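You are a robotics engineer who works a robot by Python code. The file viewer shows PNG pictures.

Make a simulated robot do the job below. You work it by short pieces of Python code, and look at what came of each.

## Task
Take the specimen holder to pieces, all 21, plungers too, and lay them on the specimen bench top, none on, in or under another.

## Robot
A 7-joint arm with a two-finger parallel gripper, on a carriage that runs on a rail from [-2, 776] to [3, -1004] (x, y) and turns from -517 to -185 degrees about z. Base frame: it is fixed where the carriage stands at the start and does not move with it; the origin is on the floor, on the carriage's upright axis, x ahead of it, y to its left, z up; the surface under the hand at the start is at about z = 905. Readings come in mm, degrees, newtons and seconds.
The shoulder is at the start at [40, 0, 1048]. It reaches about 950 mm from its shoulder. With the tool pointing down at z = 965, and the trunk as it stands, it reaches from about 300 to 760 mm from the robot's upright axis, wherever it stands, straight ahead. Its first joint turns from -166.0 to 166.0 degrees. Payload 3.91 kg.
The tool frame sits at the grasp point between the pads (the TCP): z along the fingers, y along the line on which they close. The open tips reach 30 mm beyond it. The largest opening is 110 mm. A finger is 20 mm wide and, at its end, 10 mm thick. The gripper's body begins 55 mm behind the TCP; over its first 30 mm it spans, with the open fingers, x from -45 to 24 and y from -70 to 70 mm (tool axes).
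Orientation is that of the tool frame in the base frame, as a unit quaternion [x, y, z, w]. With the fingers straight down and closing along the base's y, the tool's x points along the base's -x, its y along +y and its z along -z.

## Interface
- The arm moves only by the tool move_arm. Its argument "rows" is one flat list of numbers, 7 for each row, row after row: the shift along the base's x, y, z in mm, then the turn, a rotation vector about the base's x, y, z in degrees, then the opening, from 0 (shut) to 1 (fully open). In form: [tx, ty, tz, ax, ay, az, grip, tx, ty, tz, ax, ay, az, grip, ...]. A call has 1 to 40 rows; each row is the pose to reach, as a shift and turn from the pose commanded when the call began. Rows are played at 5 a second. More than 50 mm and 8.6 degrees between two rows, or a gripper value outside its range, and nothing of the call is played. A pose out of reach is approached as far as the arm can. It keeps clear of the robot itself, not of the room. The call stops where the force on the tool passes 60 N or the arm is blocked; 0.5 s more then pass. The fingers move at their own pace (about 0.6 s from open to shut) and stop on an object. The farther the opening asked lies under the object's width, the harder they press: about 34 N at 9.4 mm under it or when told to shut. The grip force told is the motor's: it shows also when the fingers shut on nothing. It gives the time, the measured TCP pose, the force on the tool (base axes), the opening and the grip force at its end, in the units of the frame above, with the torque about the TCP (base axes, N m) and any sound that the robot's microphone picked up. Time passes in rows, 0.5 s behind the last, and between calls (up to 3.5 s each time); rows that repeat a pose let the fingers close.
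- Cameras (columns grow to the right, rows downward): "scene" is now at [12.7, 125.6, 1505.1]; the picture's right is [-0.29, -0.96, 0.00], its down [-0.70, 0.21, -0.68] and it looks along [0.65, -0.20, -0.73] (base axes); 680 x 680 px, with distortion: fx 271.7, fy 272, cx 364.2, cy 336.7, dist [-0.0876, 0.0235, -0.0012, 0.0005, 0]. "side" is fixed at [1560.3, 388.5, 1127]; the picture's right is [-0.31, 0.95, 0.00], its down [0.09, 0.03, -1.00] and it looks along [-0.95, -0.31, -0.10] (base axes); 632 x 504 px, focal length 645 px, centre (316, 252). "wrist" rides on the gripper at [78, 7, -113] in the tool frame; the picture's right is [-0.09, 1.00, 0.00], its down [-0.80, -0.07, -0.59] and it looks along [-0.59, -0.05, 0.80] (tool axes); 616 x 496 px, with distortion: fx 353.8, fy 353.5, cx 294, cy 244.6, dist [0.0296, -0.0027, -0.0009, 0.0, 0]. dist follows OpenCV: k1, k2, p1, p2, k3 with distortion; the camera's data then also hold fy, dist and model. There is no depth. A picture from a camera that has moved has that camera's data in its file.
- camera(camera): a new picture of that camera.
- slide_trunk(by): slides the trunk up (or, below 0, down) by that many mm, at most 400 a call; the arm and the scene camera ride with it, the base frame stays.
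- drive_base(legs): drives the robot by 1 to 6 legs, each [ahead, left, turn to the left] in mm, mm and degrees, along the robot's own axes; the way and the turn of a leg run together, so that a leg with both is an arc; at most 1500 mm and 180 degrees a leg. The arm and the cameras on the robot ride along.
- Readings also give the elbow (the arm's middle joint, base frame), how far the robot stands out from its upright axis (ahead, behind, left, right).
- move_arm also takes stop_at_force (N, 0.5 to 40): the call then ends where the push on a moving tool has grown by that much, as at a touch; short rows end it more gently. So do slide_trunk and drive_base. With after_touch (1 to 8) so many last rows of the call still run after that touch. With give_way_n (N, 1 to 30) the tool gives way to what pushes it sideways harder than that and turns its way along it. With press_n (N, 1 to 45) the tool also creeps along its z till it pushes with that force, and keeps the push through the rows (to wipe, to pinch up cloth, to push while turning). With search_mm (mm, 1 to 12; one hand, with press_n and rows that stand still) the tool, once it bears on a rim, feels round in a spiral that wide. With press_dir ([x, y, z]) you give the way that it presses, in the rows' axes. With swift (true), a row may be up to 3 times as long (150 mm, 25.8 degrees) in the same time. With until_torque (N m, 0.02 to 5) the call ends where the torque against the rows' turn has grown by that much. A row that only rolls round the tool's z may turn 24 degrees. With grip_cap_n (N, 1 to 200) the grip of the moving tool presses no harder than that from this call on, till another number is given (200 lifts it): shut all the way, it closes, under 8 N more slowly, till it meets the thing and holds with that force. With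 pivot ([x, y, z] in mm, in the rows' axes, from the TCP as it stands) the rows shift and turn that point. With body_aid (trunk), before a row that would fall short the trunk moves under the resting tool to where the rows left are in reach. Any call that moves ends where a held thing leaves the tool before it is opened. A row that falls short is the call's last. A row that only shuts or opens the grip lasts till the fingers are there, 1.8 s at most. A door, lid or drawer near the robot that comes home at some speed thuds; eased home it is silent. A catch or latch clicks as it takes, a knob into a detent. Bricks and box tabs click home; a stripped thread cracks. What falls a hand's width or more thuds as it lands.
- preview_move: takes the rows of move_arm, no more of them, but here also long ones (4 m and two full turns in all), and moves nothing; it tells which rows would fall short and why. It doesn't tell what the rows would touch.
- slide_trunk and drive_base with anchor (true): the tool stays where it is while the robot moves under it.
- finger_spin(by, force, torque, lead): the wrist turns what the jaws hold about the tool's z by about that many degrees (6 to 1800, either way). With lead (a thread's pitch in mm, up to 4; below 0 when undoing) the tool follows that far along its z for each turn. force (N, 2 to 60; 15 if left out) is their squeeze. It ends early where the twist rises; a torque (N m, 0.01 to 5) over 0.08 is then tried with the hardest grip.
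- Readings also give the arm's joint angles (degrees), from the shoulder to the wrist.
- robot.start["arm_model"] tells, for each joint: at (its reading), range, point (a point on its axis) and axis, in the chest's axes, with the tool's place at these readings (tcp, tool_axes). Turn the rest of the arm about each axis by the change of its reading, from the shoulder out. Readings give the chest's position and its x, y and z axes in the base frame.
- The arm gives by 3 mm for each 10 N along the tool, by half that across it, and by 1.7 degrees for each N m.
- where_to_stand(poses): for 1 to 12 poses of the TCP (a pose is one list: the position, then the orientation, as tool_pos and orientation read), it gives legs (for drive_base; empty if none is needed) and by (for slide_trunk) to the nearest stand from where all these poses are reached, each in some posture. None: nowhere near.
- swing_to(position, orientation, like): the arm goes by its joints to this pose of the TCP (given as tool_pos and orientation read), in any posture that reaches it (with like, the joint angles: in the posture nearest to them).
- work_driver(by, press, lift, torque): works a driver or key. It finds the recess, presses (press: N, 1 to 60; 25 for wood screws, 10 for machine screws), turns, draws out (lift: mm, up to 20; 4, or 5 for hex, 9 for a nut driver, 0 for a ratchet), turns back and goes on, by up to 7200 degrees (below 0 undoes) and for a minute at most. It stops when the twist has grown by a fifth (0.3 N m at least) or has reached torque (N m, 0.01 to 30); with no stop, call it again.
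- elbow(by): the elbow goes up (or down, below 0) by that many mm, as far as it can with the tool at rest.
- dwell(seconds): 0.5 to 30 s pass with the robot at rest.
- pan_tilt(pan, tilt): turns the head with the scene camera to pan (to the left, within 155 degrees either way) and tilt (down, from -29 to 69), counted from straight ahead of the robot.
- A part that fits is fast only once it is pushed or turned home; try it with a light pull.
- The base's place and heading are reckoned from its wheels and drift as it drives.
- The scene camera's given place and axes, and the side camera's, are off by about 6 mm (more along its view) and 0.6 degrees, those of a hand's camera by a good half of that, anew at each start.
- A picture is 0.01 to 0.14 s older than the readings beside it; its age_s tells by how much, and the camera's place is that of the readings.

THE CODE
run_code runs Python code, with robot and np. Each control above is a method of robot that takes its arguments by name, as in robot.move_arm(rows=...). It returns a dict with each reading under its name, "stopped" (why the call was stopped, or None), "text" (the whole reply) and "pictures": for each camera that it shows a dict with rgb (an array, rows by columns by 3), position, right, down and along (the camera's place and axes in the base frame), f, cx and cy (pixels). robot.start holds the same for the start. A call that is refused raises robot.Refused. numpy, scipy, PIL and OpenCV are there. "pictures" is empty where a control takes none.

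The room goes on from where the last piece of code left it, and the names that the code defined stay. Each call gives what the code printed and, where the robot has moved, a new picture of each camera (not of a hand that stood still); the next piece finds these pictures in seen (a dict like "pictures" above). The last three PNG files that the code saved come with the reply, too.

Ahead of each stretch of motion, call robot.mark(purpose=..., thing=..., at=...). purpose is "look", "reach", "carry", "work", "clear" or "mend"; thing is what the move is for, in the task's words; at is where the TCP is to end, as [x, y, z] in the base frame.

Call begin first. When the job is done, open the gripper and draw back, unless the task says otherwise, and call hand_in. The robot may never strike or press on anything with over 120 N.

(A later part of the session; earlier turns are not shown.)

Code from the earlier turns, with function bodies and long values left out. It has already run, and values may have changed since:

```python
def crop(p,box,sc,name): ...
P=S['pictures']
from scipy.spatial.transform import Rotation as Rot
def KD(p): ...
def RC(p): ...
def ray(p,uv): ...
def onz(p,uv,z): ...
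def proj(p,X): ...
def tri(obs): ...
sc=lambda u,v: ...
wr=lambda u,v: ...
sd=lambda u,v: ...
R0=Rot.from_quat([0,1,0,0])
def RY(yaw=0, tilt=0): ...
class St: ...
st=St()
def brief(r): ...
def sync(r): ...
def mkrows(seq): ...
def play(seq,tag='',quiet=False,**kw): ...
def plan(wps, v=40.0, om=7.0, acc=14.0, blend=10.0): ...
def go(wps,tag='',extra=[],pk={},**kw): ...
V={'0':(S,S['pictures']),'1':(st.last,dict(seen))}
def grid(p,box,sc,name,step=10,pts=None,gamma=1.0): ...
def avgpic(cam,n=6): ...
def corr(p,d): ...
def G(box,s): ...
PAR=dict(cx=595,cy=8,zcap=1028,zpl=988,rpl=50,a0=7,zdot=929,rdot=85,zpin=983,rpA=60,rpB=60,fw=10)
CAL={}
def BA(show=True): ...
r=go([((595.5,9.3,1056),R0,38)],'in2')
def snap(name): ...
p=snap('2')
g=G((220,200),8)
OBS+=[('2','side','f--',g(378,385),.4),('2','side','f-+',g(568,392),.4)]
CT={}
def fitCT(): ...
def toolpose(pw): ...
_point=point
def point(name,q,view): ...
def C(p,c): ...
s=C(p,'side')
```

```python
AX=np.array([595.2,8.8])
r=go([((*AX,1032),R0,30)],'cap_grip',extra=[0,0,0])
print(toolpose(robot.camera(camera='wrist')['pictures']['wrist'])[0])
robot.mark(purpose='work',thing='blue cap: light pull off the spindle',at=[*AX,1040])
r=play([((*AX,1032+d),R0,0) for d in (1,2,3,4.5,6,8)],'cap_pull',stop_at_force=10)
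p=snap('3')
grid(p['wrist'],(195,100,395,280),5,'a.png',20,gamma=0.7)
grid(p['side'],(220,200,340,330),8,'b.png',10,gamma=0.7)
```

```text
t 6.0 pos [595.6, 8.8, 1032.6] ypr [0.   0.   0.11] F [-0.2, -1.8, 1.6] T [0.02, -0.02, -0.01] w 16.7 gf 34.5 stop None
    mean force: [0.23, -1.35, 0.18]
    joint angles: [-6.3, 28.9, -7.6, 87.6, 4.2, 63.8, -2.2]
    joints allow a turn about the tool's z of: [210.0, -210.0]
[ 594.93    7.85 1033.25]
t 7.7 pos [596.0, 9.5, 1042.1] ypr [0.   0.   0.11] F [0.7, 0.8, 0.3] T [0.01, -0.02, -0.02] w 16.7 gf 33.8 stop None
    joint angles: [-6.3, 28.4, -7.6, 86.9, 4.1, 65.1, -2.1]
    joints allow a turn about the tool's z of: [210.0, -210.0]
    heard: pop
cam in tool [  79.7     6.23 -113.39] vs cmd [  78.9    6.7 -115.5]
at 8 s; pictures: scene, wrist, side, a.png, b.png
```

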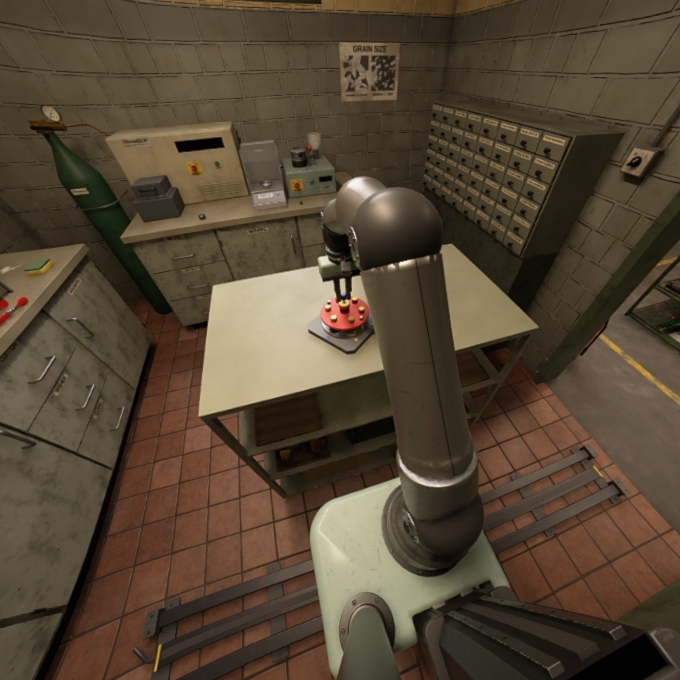

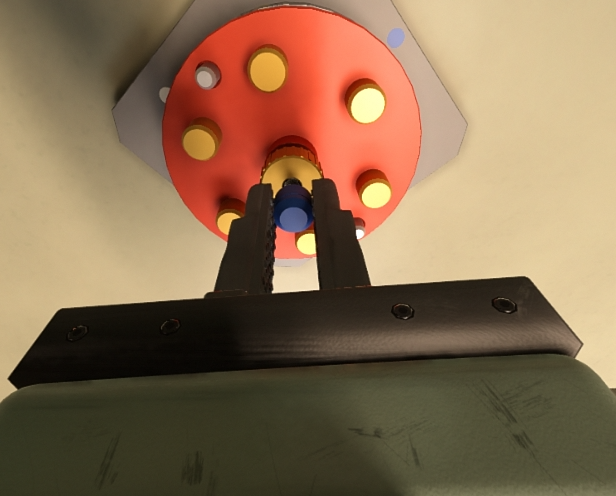

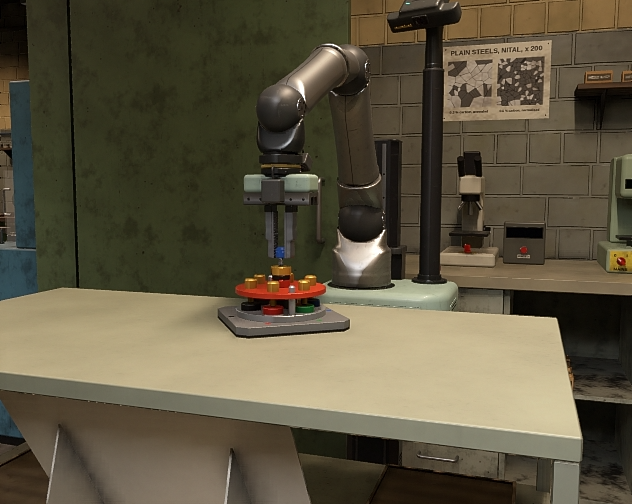

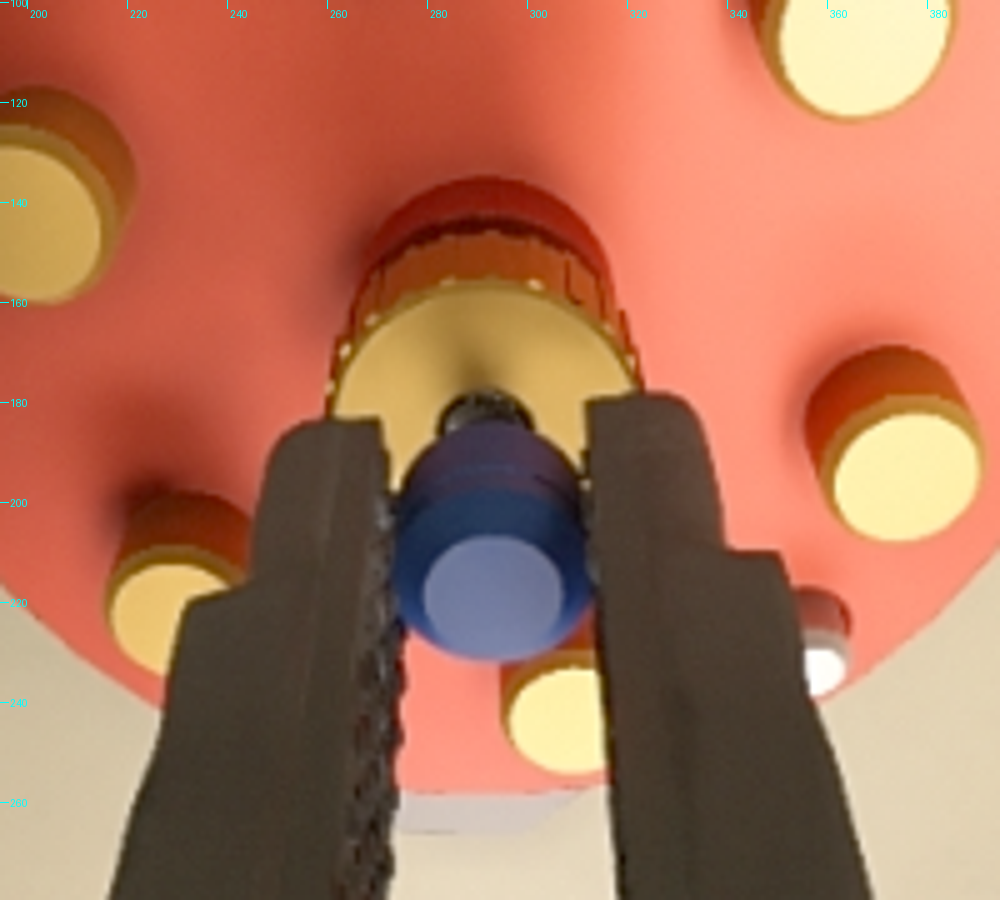

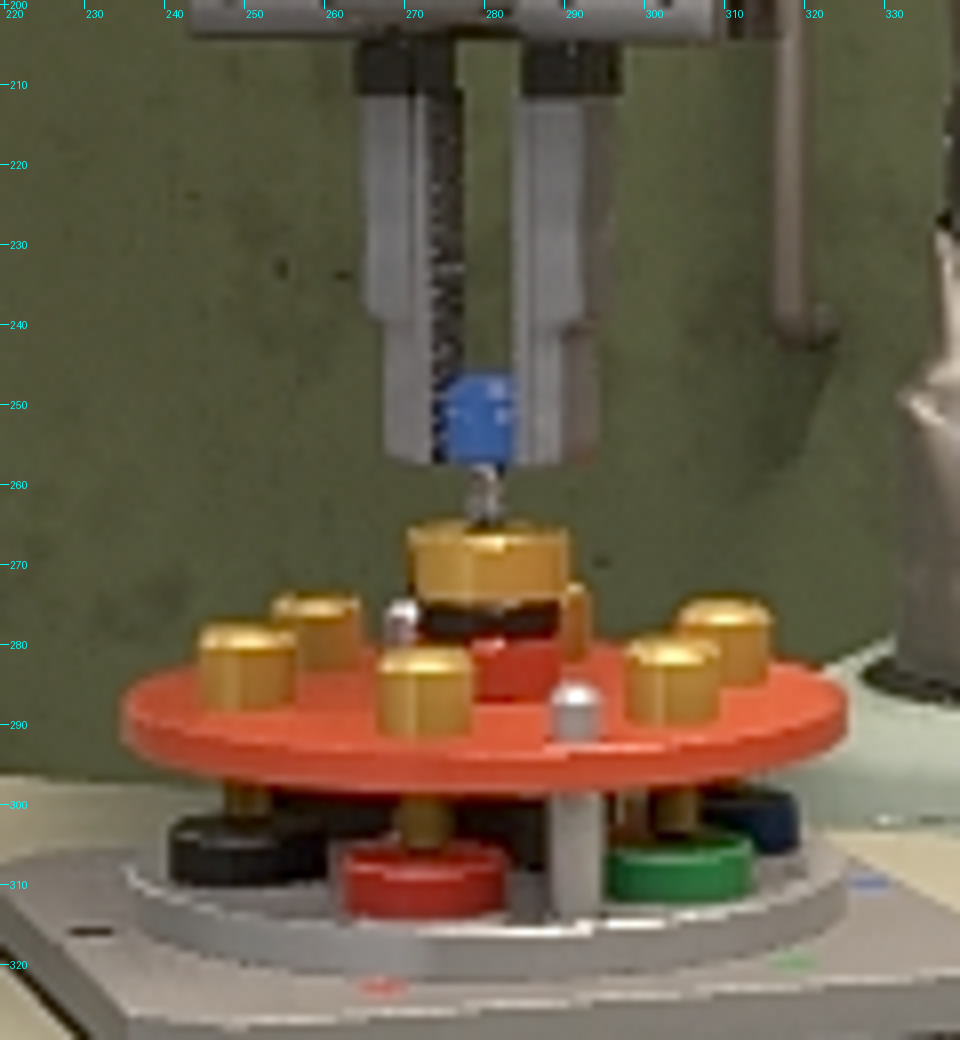

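```python
CTS=[]
def fix():
    # best estimate of the resting pose from the reading and the hand camera's data
    r=st.last; pw=robot.camera(camera='wrist')['pictures']['wrist']; t,R=toolpose(pw)
    m=(t+np.array(r['tool_pos']))/2; CTS.append((st.p.copy(),t,np.array(r['tool_pos'])))
    print('   cmd',st.p,'cam',t,'read',r['tool_pos'],'rot err',(R*st.R.inv()).as_rotvec(degrees=True))
    return m
fix()
robot.mark(purpose='carry',thing='blue cap to the bench top',at=[475,345,935])
r=go([((*AX,1075),R0,0,15),((475,345,1010),R0,0),((475,345,942),R0,0,25)],'cap_carry')
fix()
p=snap('4')
grid(p['side'],(440,250,560,360),8,'b.png',10,gamma=0.7)
```

```text
cmd [ 595.2    8.8 1040. ] cam [ 596.06    8.63 1042.37] read [596.0, 9.5, 1042.1] rot err [0.1  0.07 0.04]
t 11.5 pos [475.3, 346.4, 944.7] ypr [0.   0.   0.11] F [0.3, -0.1, 0.0] T [0.0, 0.01, 0.01] w 16.7 gf 33.7 stop None
    joint angles: [-38.2, 34.8, 0.4, 92.9, -0.2, 52.3, 38.7]
    joints allow a turn about the tool's z of: [180.0, -250.0]
   cmd [475. 345. 942.] cam [475.1  346.87 944.02] read [475.3, 346.4, 944.7] rot err [ 0.17  0.1  -0.03]
cam in tool [  79.9     7.52 -112.49] vs cmd [  79.6    8.7 -115.2]
at 11 s; pictures: scene, wrist, side, b.png
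```

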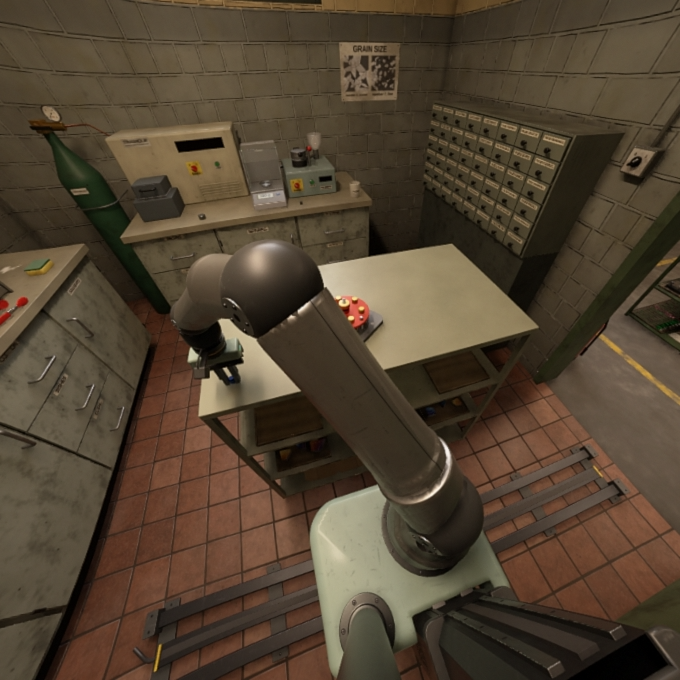

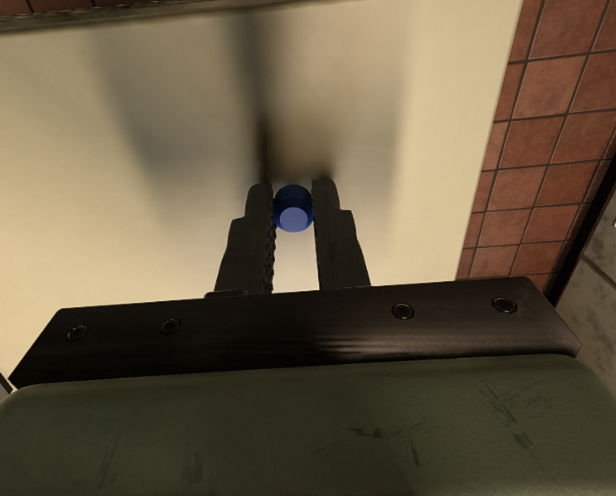

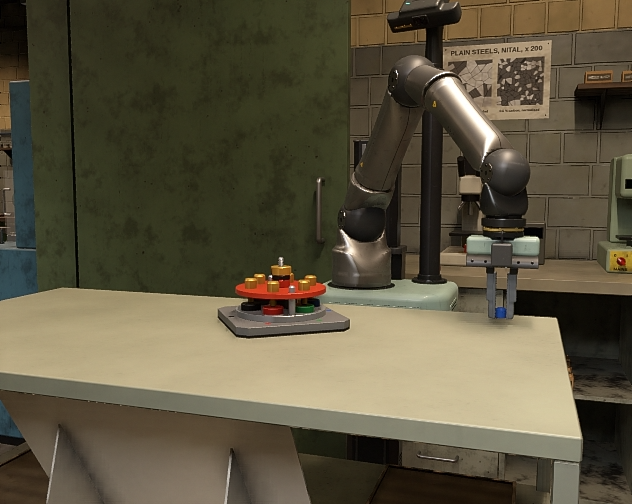

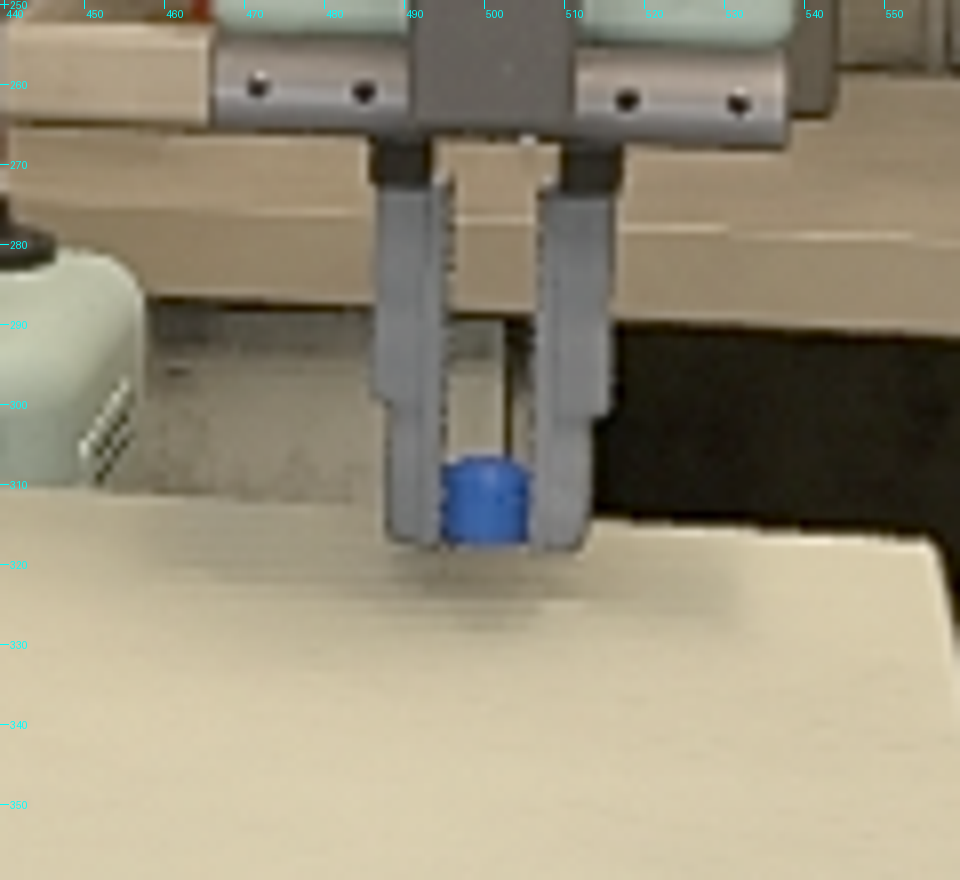

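```python
st.p=fix()
def touch(dz,step=1.2,f=2.5,tag='touch',first=0):
    ds=np.arange(first+step,dz+1e-6,step)
    return play([(st.p-[0,0,d],st.R,st.w) for d in ds],tag,stop_at_force=f)
r=touch(15,first=3)
m=fix()
```

```text
cmd [475. 345. 942.] cam [475.1  346.87 944.02] read [475.3, 346.4, 944.7] rot err [ 0.17  0.1  -0.03]
t 13.4 pos [475.3, 345.6, 936.0] ypr [0.   0.   0.11] F [-0.5, -0.4, -0.4] T [0.03, -0.02, 0.0] w 16.7 gf 33.7 stop stopped in row 7: the force on the tool changed by as much as was asked; the commanded pose now lies on the row's line, as far along as the tool got
    joint angles: [-38.1, 35.3, 0.4, 93.5, -0.2, 51.2, 38.6]
    joints allow a turn about the tool's z of: [180.0, -250.0]
    stopped in row 7: the force on the tool changed by as much as was asked; the commanded pose now lies on the row's line, as far along as the tool got
   cmd [475.3 345.6 936. ] cam [475.61 345.23 935.26] read [475.3, 345.6, 936.0] rot err [ 0.11  0.14 -0.06]
at 13 s; pictures: scene, wrist, side
```

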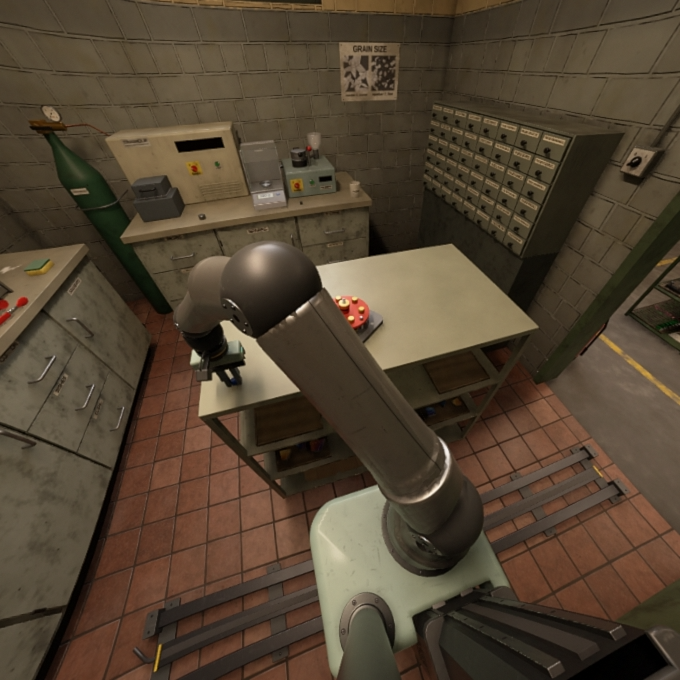

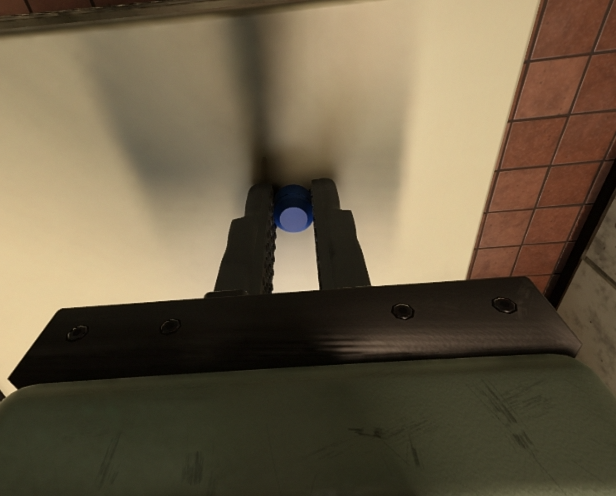

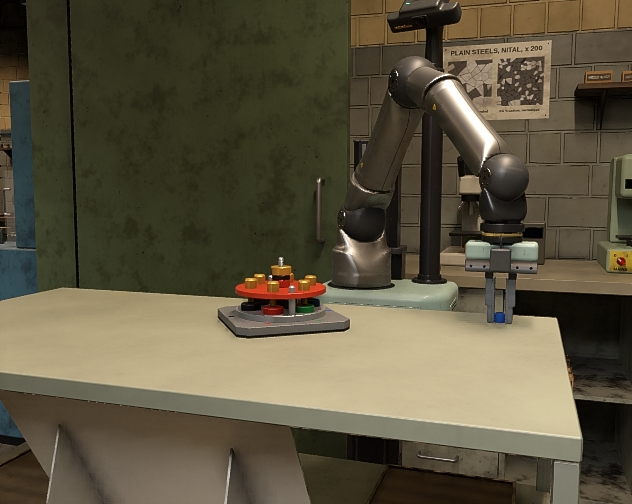

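```python
st.p=m
PLACED={'cap':m.copy()}
def release(w,thing,up=45):
    robot.mark(purpose='clear',thing=thing,at=list(st.p+[0,0,up]))
    return play([(st.p,st.R,w)],'release',quiet=True)
r=release(34,'blue cap'); brief(r)
robot.mark(purpose='reach',thing='knurled nut of the specimen holder',at=[*AX,1016])
r=go([(st.p+[0,0,75],R0,34,30),((*AX,1085),R0,50),((*AX,1040),R0,50,20)],'to_nut')
fix()
p=snap('5')
grid(p['wrist'],(195,100,395,280),5,'a.png',20,gamma=0.7)
grid(p['side'],(250,230,310,300),14,'b.png',10,gamma=0.7)
```

```text
t 14.0 pos [475.3, 345.6, 936.1] ypr [0.   0.   0.11] F [0.1, 1.0, -0.5] T [0.0, -0.02, 0.0] w 33.6 gf 0.0 stop None
    mean force: [-0.21, 0.13, 0.23]
    joint angles: [-38.1, 35.3, 0.4, 93.5, -0.2, 51.2, 38.6]
    joints allow a turn about the tool's z of: [180.0, -250.0]
t 17.8 pos [593.4, 8.0, 1038.6] ypr [0.11 0.11 0.11] F [0.2, -1.1, 1.0] T [0.03, 0.03, -0.02] w 49.8 gf 0.1 stop None
    joint angles: [-5.1, 28.4, -5.9, 87.3, 3.2, 64.6, -1.6]
    joints allow a turn about the tool's z of: [210.0, -210.0]
   cmd [ 595.2    8.8 1040. ] cam [ 592.86    9.68 1038.71] read [593.4, 8.0, 1038.6] rot err [0.16 0.18 0.06]
cam in tool [  80.31    8.79 -113.22] vs cmd [  81.9    7.6 -112. ]
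at 18 s; pictures: scene, wrist, side, a.png, b.png
```

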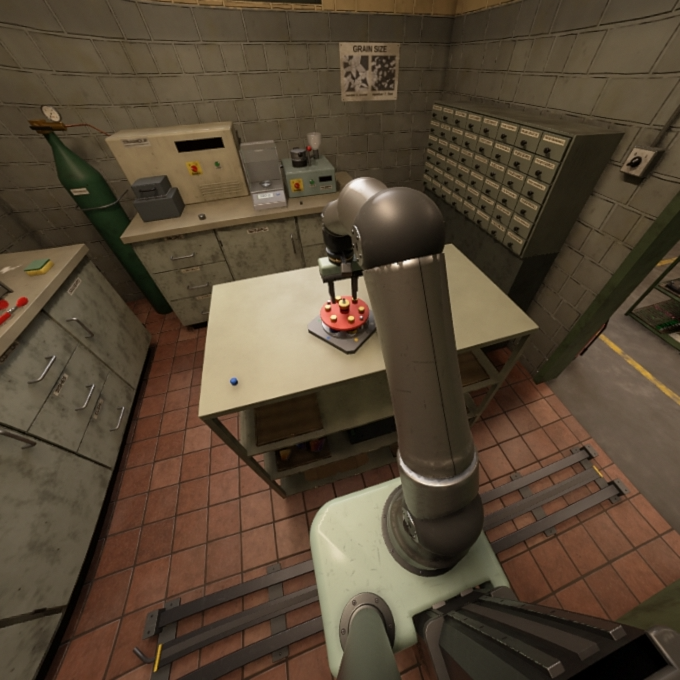

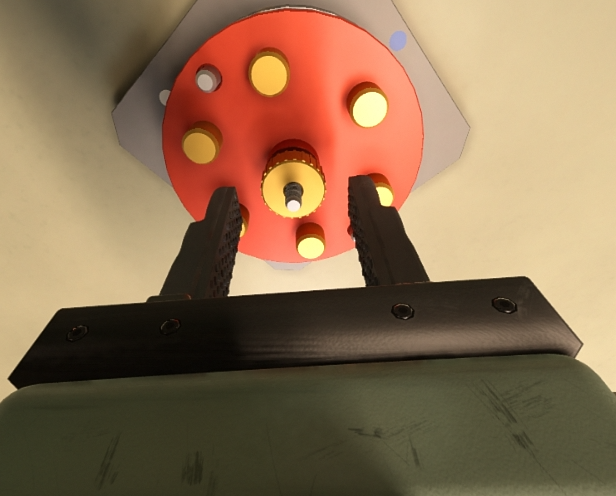

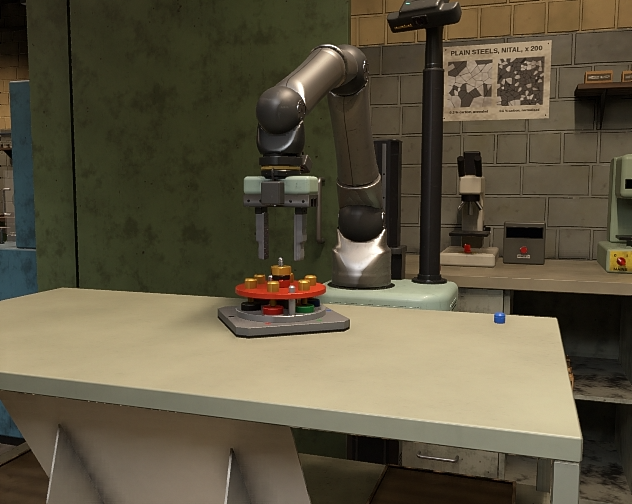

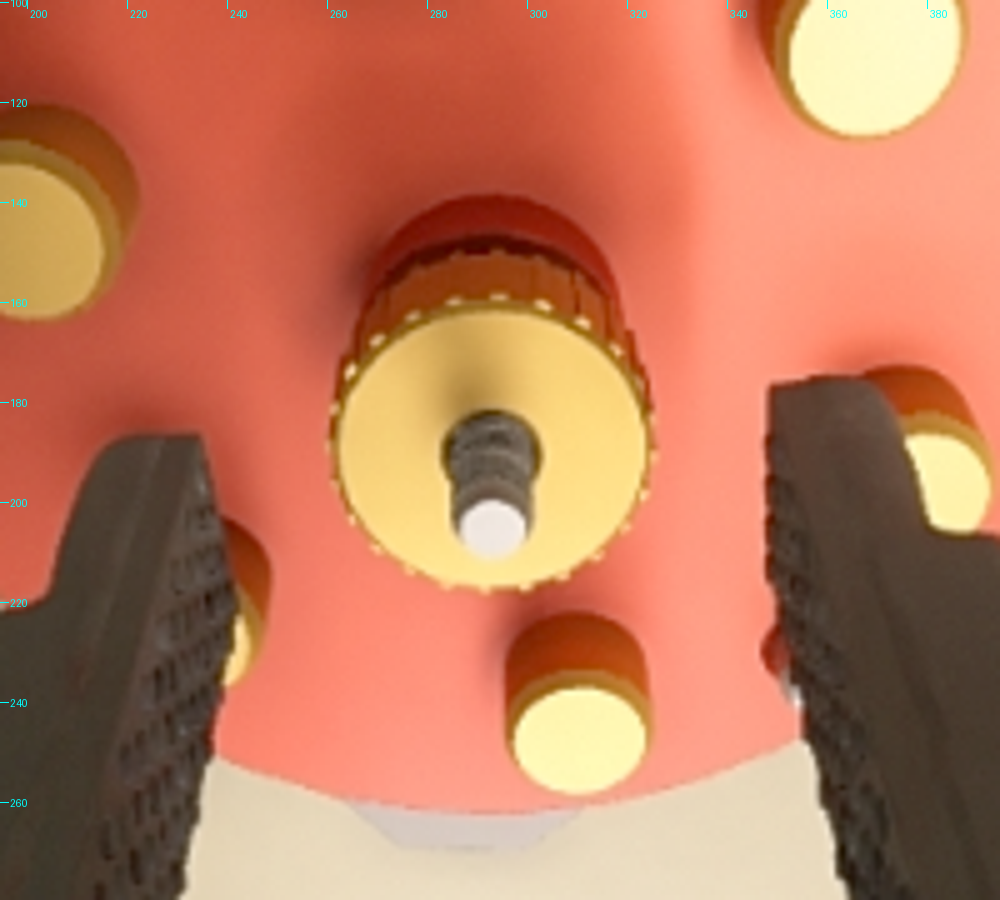

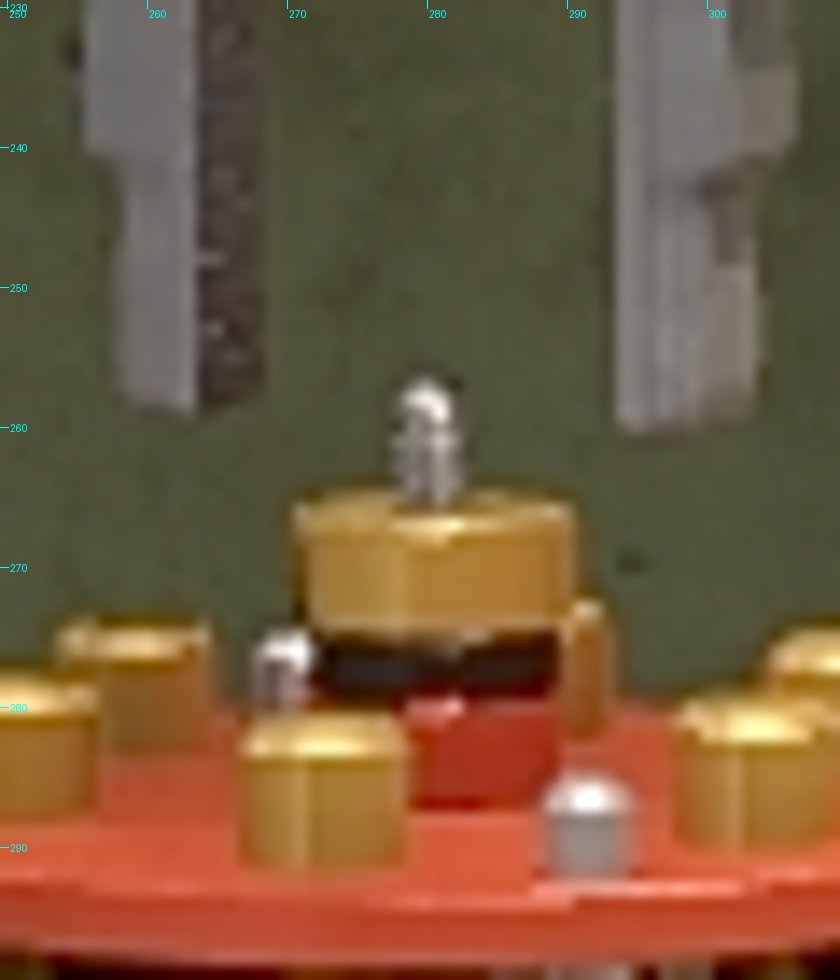

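```python
fitCT()
def wcam(t,R,base=None):
    q=dict(base if base is not None else P['wrist']); q['position']=np.array(t)+R.apply(CT['p']); q['right'],q['down'],q['along']=(R*CT['R']).as_matrix().T
    return corr(q,CAL['wrist'])
TC=wcam([0,0,0],R0)
print('cap in grip',onz(TC,(293.1,218.3),-30+15.5))
m=fix()
w=wcam(m,toolpose(p['wrist'])[1])
print(m,onz(w,(292.9,190.5),997.3),onz(w,(292.9,205.1),1011),onz(w,(310.5,247.3),979),point('pl_red',PAR,'5'))
print(onz(w,(261,189),997)-onz(w,(325.6,189),997))
```

```text
CT [  79.93    7.32 -113.03] [0.54 0.89 0.78]
cap in grip [  0.25   0.15 -14.5 ]
   cmd [ 595.2    8.8 1040. ] cam [ 592.97    9.46 1038.76] read [593.4, 8.0, 1038.6] rot err [0.15 0.14 0.06]
[ 593.18    8.73 1038.68] [594.01   8.98 997.3 ] [ 594.41    8.84 1011.  ] [642.64  15.69 979.  ] [643.42  15.98 978.91]
[ -2.82 -31.4    0.  ]
at 18 s; pictures: none, as the robot has not moved
```

```python
st.p=m; AX=np.array([594.3,8.9])
st.R=Rot.from_rotvec(np.radians([.12,.1,0]))*R0
r=go([((*AX,1016.5),R0,42)],'nut_down'); fix()
robot.mark(purpose='work',thing='knurled nut: unscrew it from the stud',at=[*AX,1021])
r=robot.finger_spin(by=-1080,force=15,torque=0.6,lead=-1.25); brief(r); sync(r); st.w=r['width']
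fix()
p=snap('6')
grid(p['wrist'],(195,100,395,280),5,'a.png',20,gamma=0.7)
grid(p['side'],(250,230,310,300),14,'b.png',10,gamma=0.7)
```

```text
t 18.7 pos [595.3, 9.3, 1016.7] ypr [ 0.   -0.23 -0.11] F [0.6, -0.1, -0.2] T [-0.05, 0.02, -0.01] w 41.7 gf 0.0 stop None
    joint angles: [-5.1, 29.5, -5.9, 89.2, 3.2, 61.2, -1.6]
    joints allow a turn about the tool's z of: [210.0, -210.0]
   cmd [ 594.3    8.9 1016.5] cam [ 596.93    9.16 1017.19] read [595.3, 9.3, 1016.7] rot err [ 0.02 -0.3   0.1 ]
t 58.0 pos [595.9, 6.9, 1024.2] ypr [-178.28    0.69   -0.1 ] F [-0.8, -0.1, -0.7] T [0.0, 0.0, -0.02] w 47.9 gf 0.0 stop None
    mean force: [0.05, 0.28, -2.68]
    joint angles: [27.6, 34.6, 41.3, 89.1, -24.5, 64.9, -162.6]
    fingers rolled: -1080.0
    strokes: 7
   cmd [ 595.9    6.9 1024.2] cam [ 592.98    8.44 1022.84] read [595.9, 6.9, 1024.2] rot err [-0.1  -0.07 -0.13]
cam in tool [  76.91    5.66 -111.79] vs cmd [  76.91    5.66 -111.79]
at 58 s; pictures: scene, wrist, side, a.png, b.png
```

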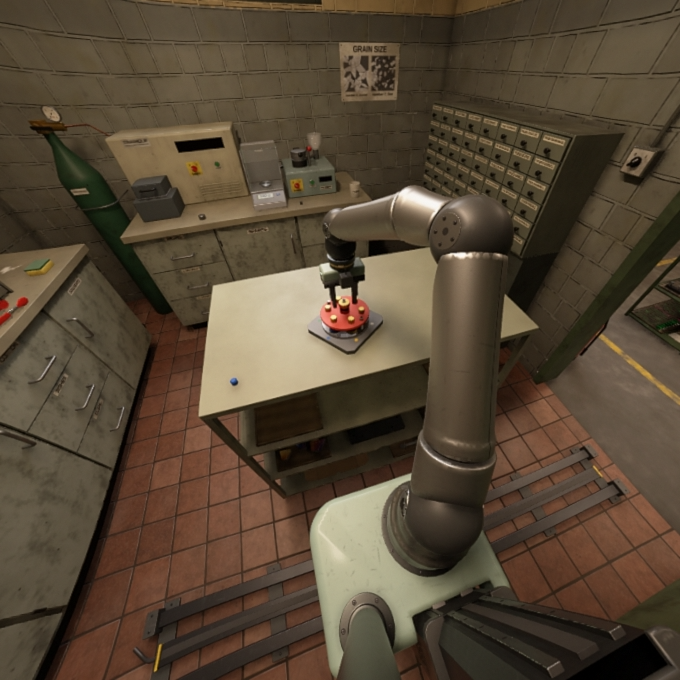

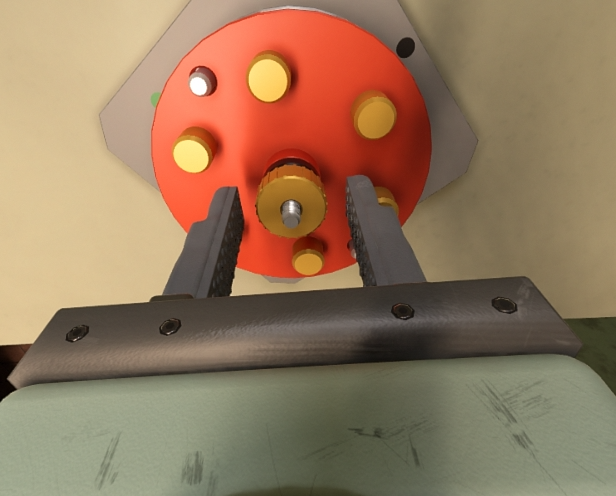

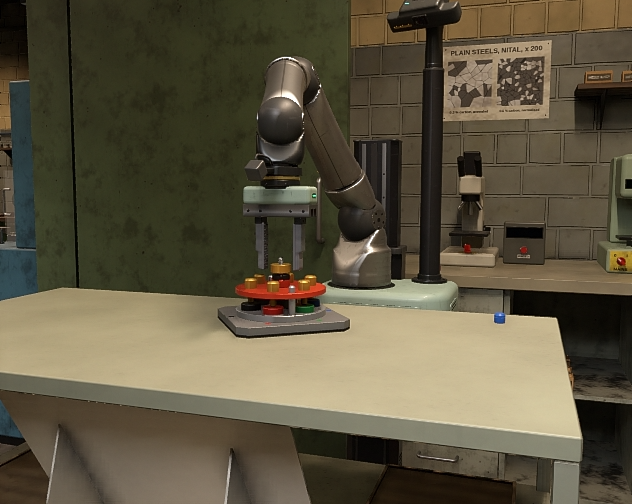

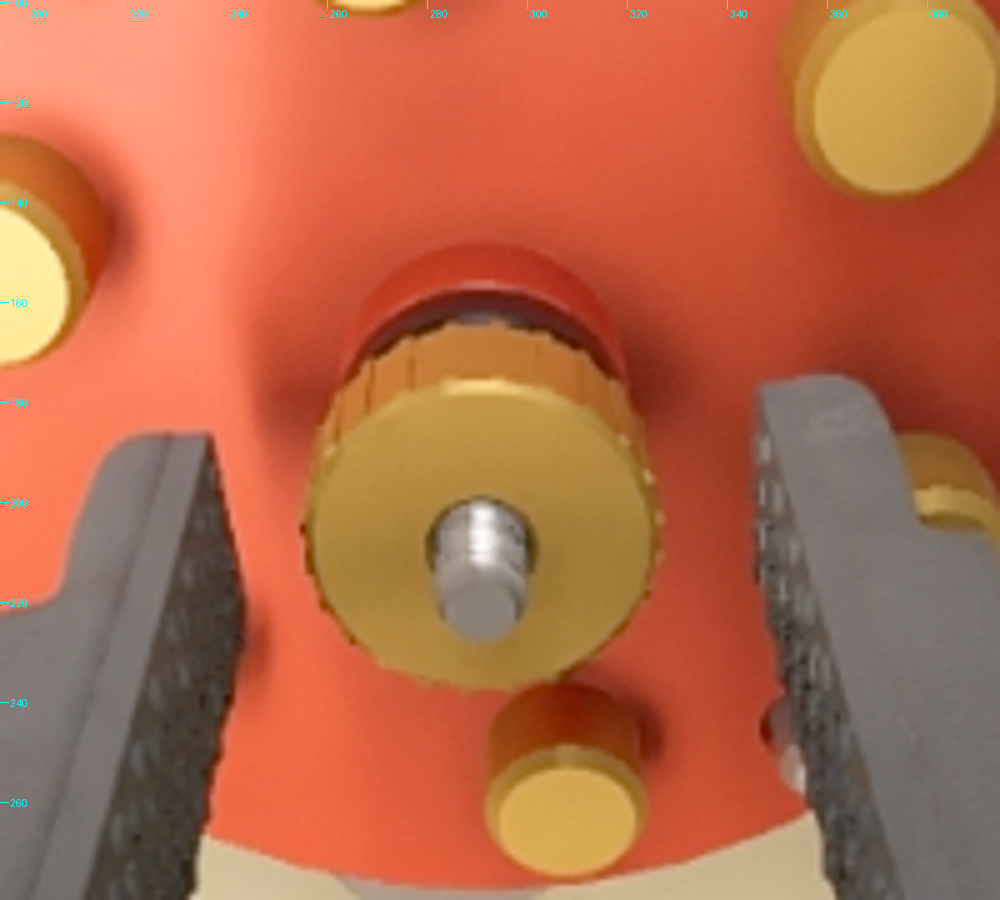

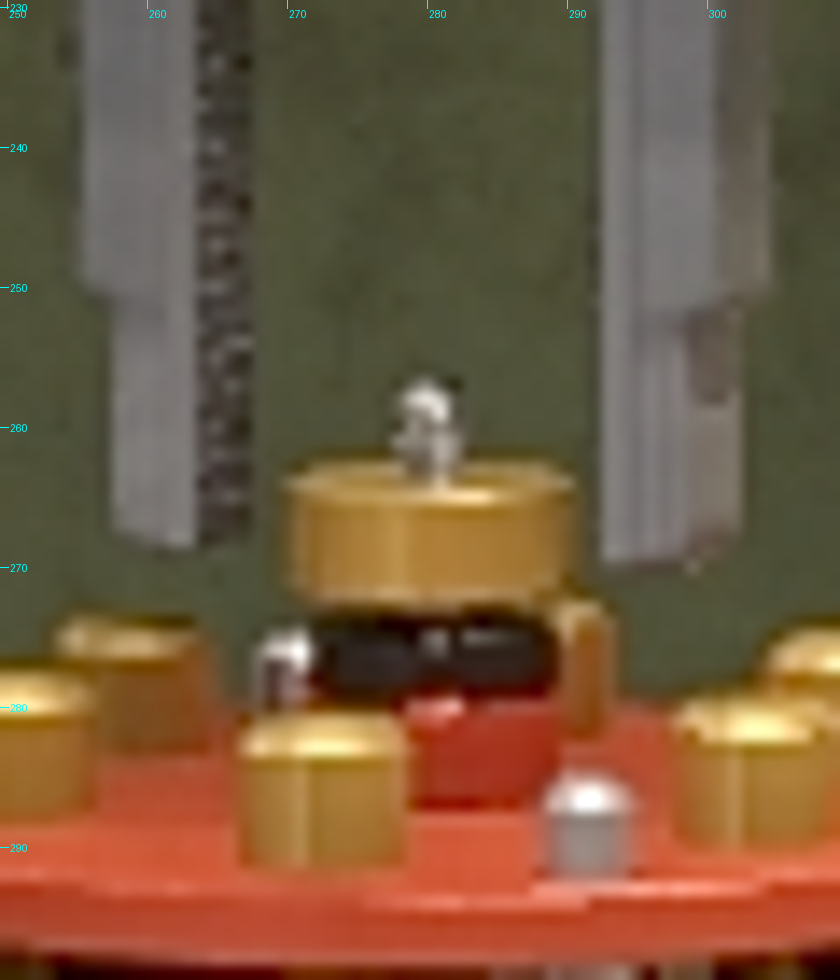

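```python
m=fix(); R=toolpose(p['wrist'])[1]
g=G((195,100),5)
print('stud top in tool(R0) frame',onz(TC,g(481,611),1011-m[2]),'nut hole',onz(TC,g(482,548),1000.8-m[2]))
print(r['text'])
print((R*R0.inv()).as_euler('ZYX',degrees=True), R.apply([0,0,1]))
```

```text
cmd [ 595.9    6.9 1024.2] cam [ 592.98    8.44 1022.84] read [595.9, 6.9, 1024.2] rot err [-0.1  -0.07 -0.13]
stud top in tool(R0) frame [  0.61  -0.91 -12.52] nut hole [  0.43  -0.81 -22.72]
clock: 58.0
tool_pos: [595.9, 6.9, 1024.2]
orientation: [1.0, 0.015, 0.006, -0.001]
force: [-0.8, -0.1, -0.7]
mean force: [0.05, 0.28, -2.68]
wrist_torque: [0.0, 0.0, -0.02]
width: 47.9
gripper_force: 0.0
joint angles: [27.6, 34.6, 41.3, 89.1, -24.5, 64.9, -162.6]
elbow: [264.5, -90.8, 1345.8]
trunk travel left (down, up): [-494.0, 96.0]
robot x, y, heading: [-1.2, 4.5, 0.2]
stands out: [696.0, 209.0, 986.0, 1215.0]
chest position: [0.1, 1.0, 1048.9]
chest axes: [[1.0, 0.0, -0.0001], [0.0, 1.0, 0.0], [0.0001, 0.0, 1.0]]
head pan, tilt: [-17.0, 46.9]
fingers rolled: -1080.0
strokes: 7
[-178.41    0.75    0.  ] [ 0.01  0.   -1.  ]
at 58 s; pictures: none, as the robot has not moved
```

```python
st.p=m
def rollback(target_p,ang,w):
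    zax=st.R.apply([0,0,-1]); n=int(np.ceil((abs(ang)-8)/22))
    seq=[(st.p,Rot.from_rotvec(zax*np.radians(np.sign(ang)*(abs(ang)-8)*(i+1)/n))*st.R,st.w) for i in range(n)]
    seq.append((np.array(target_p,float),RY((st.R*R0.inv()).as_euler('ZYX',degrees=True)[0]+ang),w))
    return play(seq,'rollback')
r=rollback((594.4,8.6,1019.3),-178,st.w)
m=fix()
p=snap('7')
grid(p['wrist'],(195,100,395,280),5,'a.png',20,gamma=0.7)
grid(p['side'],(250,230,310,300),14,'b.png',10,gamma=0.7)
```

```text
t 60.2 pos [594.2, 9.5, 1019.8] ypr [ 3.44 -0.11 -0.  ] F [1.1, -0.4, 0.1] T [0.01, 0.01, 0.02] w 47.9 gf 0.1 stop None
    joint angles: [1.0, 29.5, 2.6, 88.9, -1.4, 61.5, -1.4]
    joints allow a turn about the tool's z of: [220.0, -210.0]
   cmd [ 594.4    8.6 1019.3] cam [ 596.96    9.13 1018.75] read [594.2, 9.5, 1019.8] rot err [ 0.   -0.27 -0.32]
cam in tool [  77.5     6.87 -111.76] vs cmd [  77.83    8.16 -112.1 ]
at 60 s; pictures: scene, wrist, side, a.png, b.png
```

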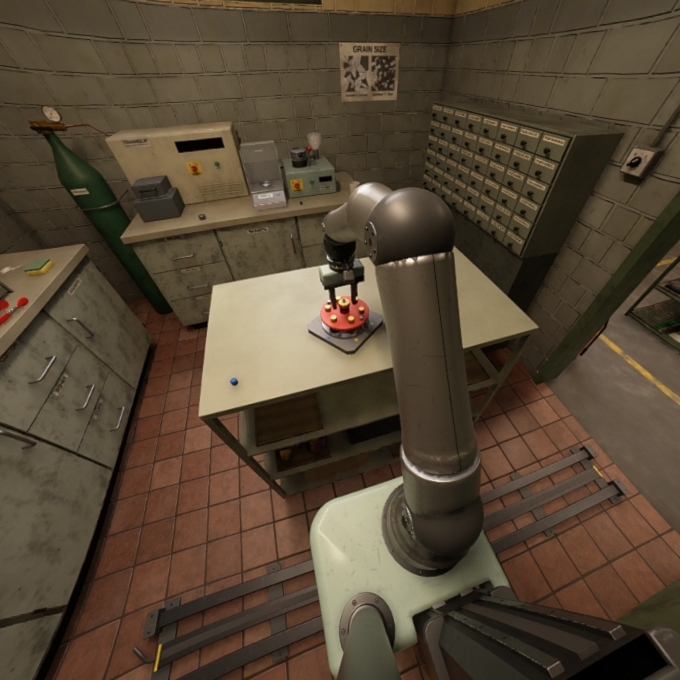

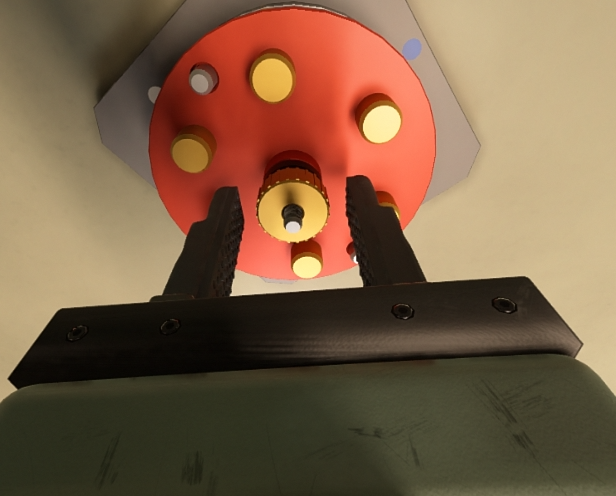

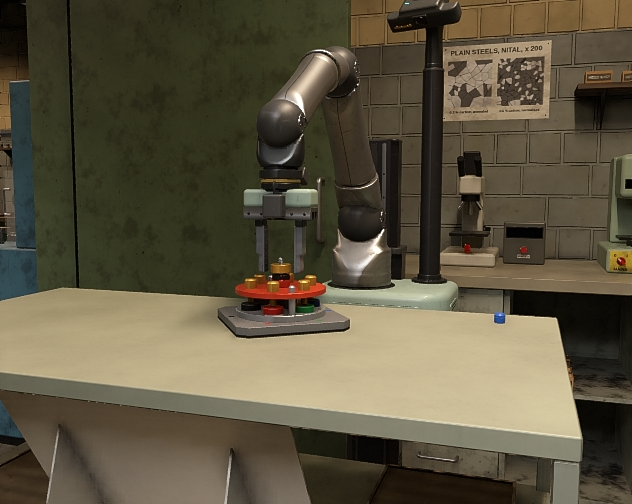

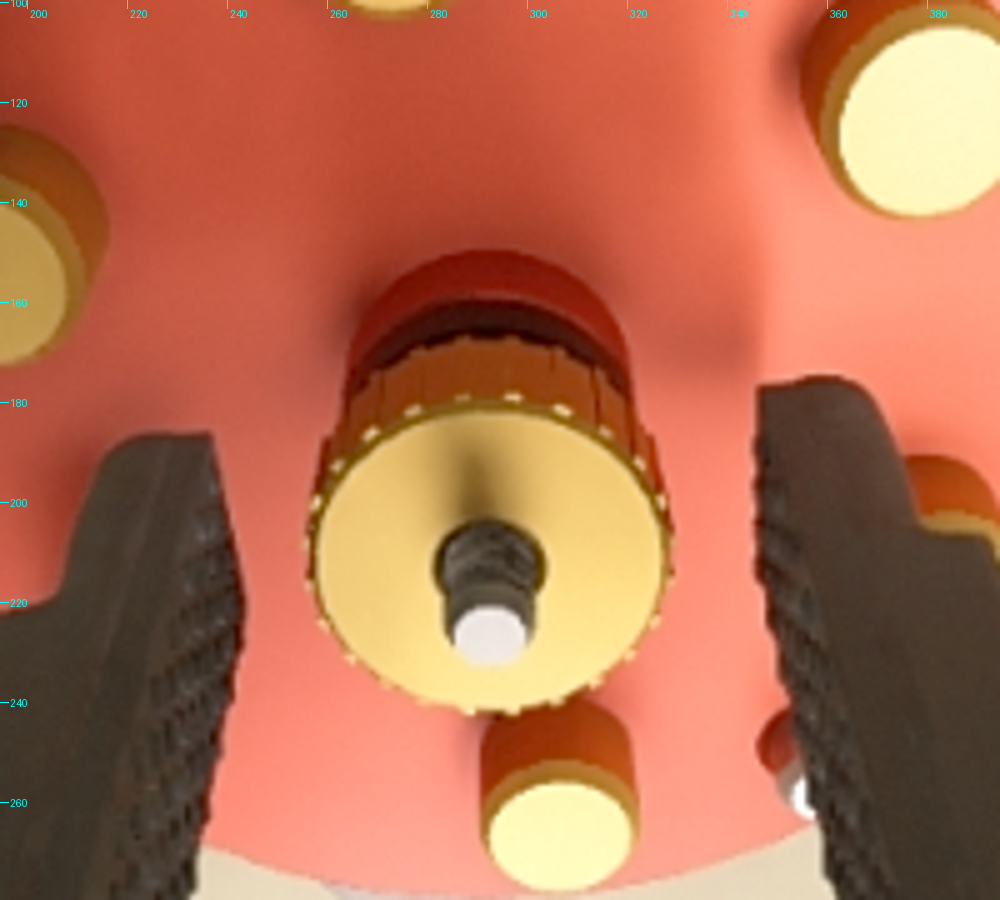

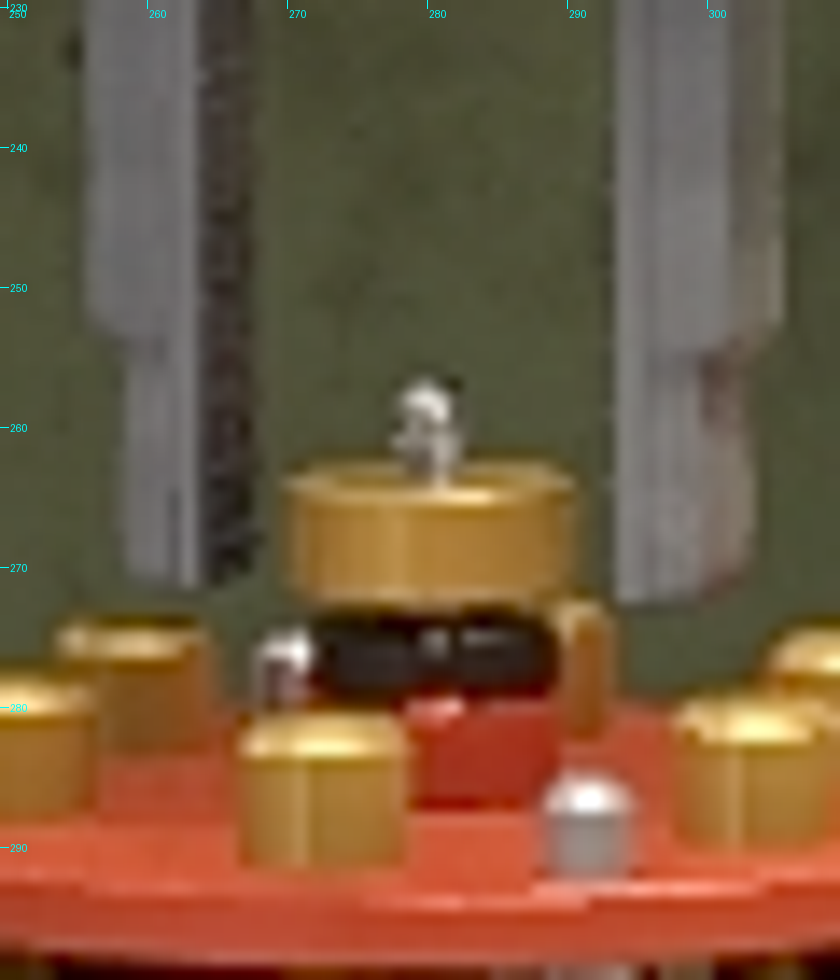

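```python
robot.mark(purpose='work',thing='knurled nut: unscrew it from the stud',at=[*AX,1026])
r=robot.finger_spin(by=-1800,force=20,torque=0.6,lead=-1.25); brief(r); sync(r); st.w=r['width']
m=fix()
p=snap('8')
grid(p['wrist'],(195,100,395,280),5,'a.png',20,gamma=0.7)
grid(p['side'],(250,230,310,300),14,'b.png',10,gamma=0.7)
```

```text
t 89.0 pos [596.4, 9.0, 1026.1] ypr [-166.22   -0.48    0.17] F [-1.1, -0.4, -0.7] T [0.0, 0.04, 0.0] w 30.9 gf 33.6 stop it has come off its thread and is still held
    joint angles: [32.9, 39.0, 51.7, 87.8, -32.0, 69.4, -169.4]
    fingers rolled: -551.0
    strokes: 6
    stopped: it has come off its thread and is still held
   cmd [ 596.4    9.  1026.1] cam [ 593.47    9.28 1025.82] read [596.4, 9.0, 1026.1] rot err [-0.03  0.06 -0.02]
cam in tool [  77.28    6.34 -112.64] vs cmd [  77.28    6.34 -112.64]
at 89 s; pictures: scene, wrist, side, a.png, b.png
```

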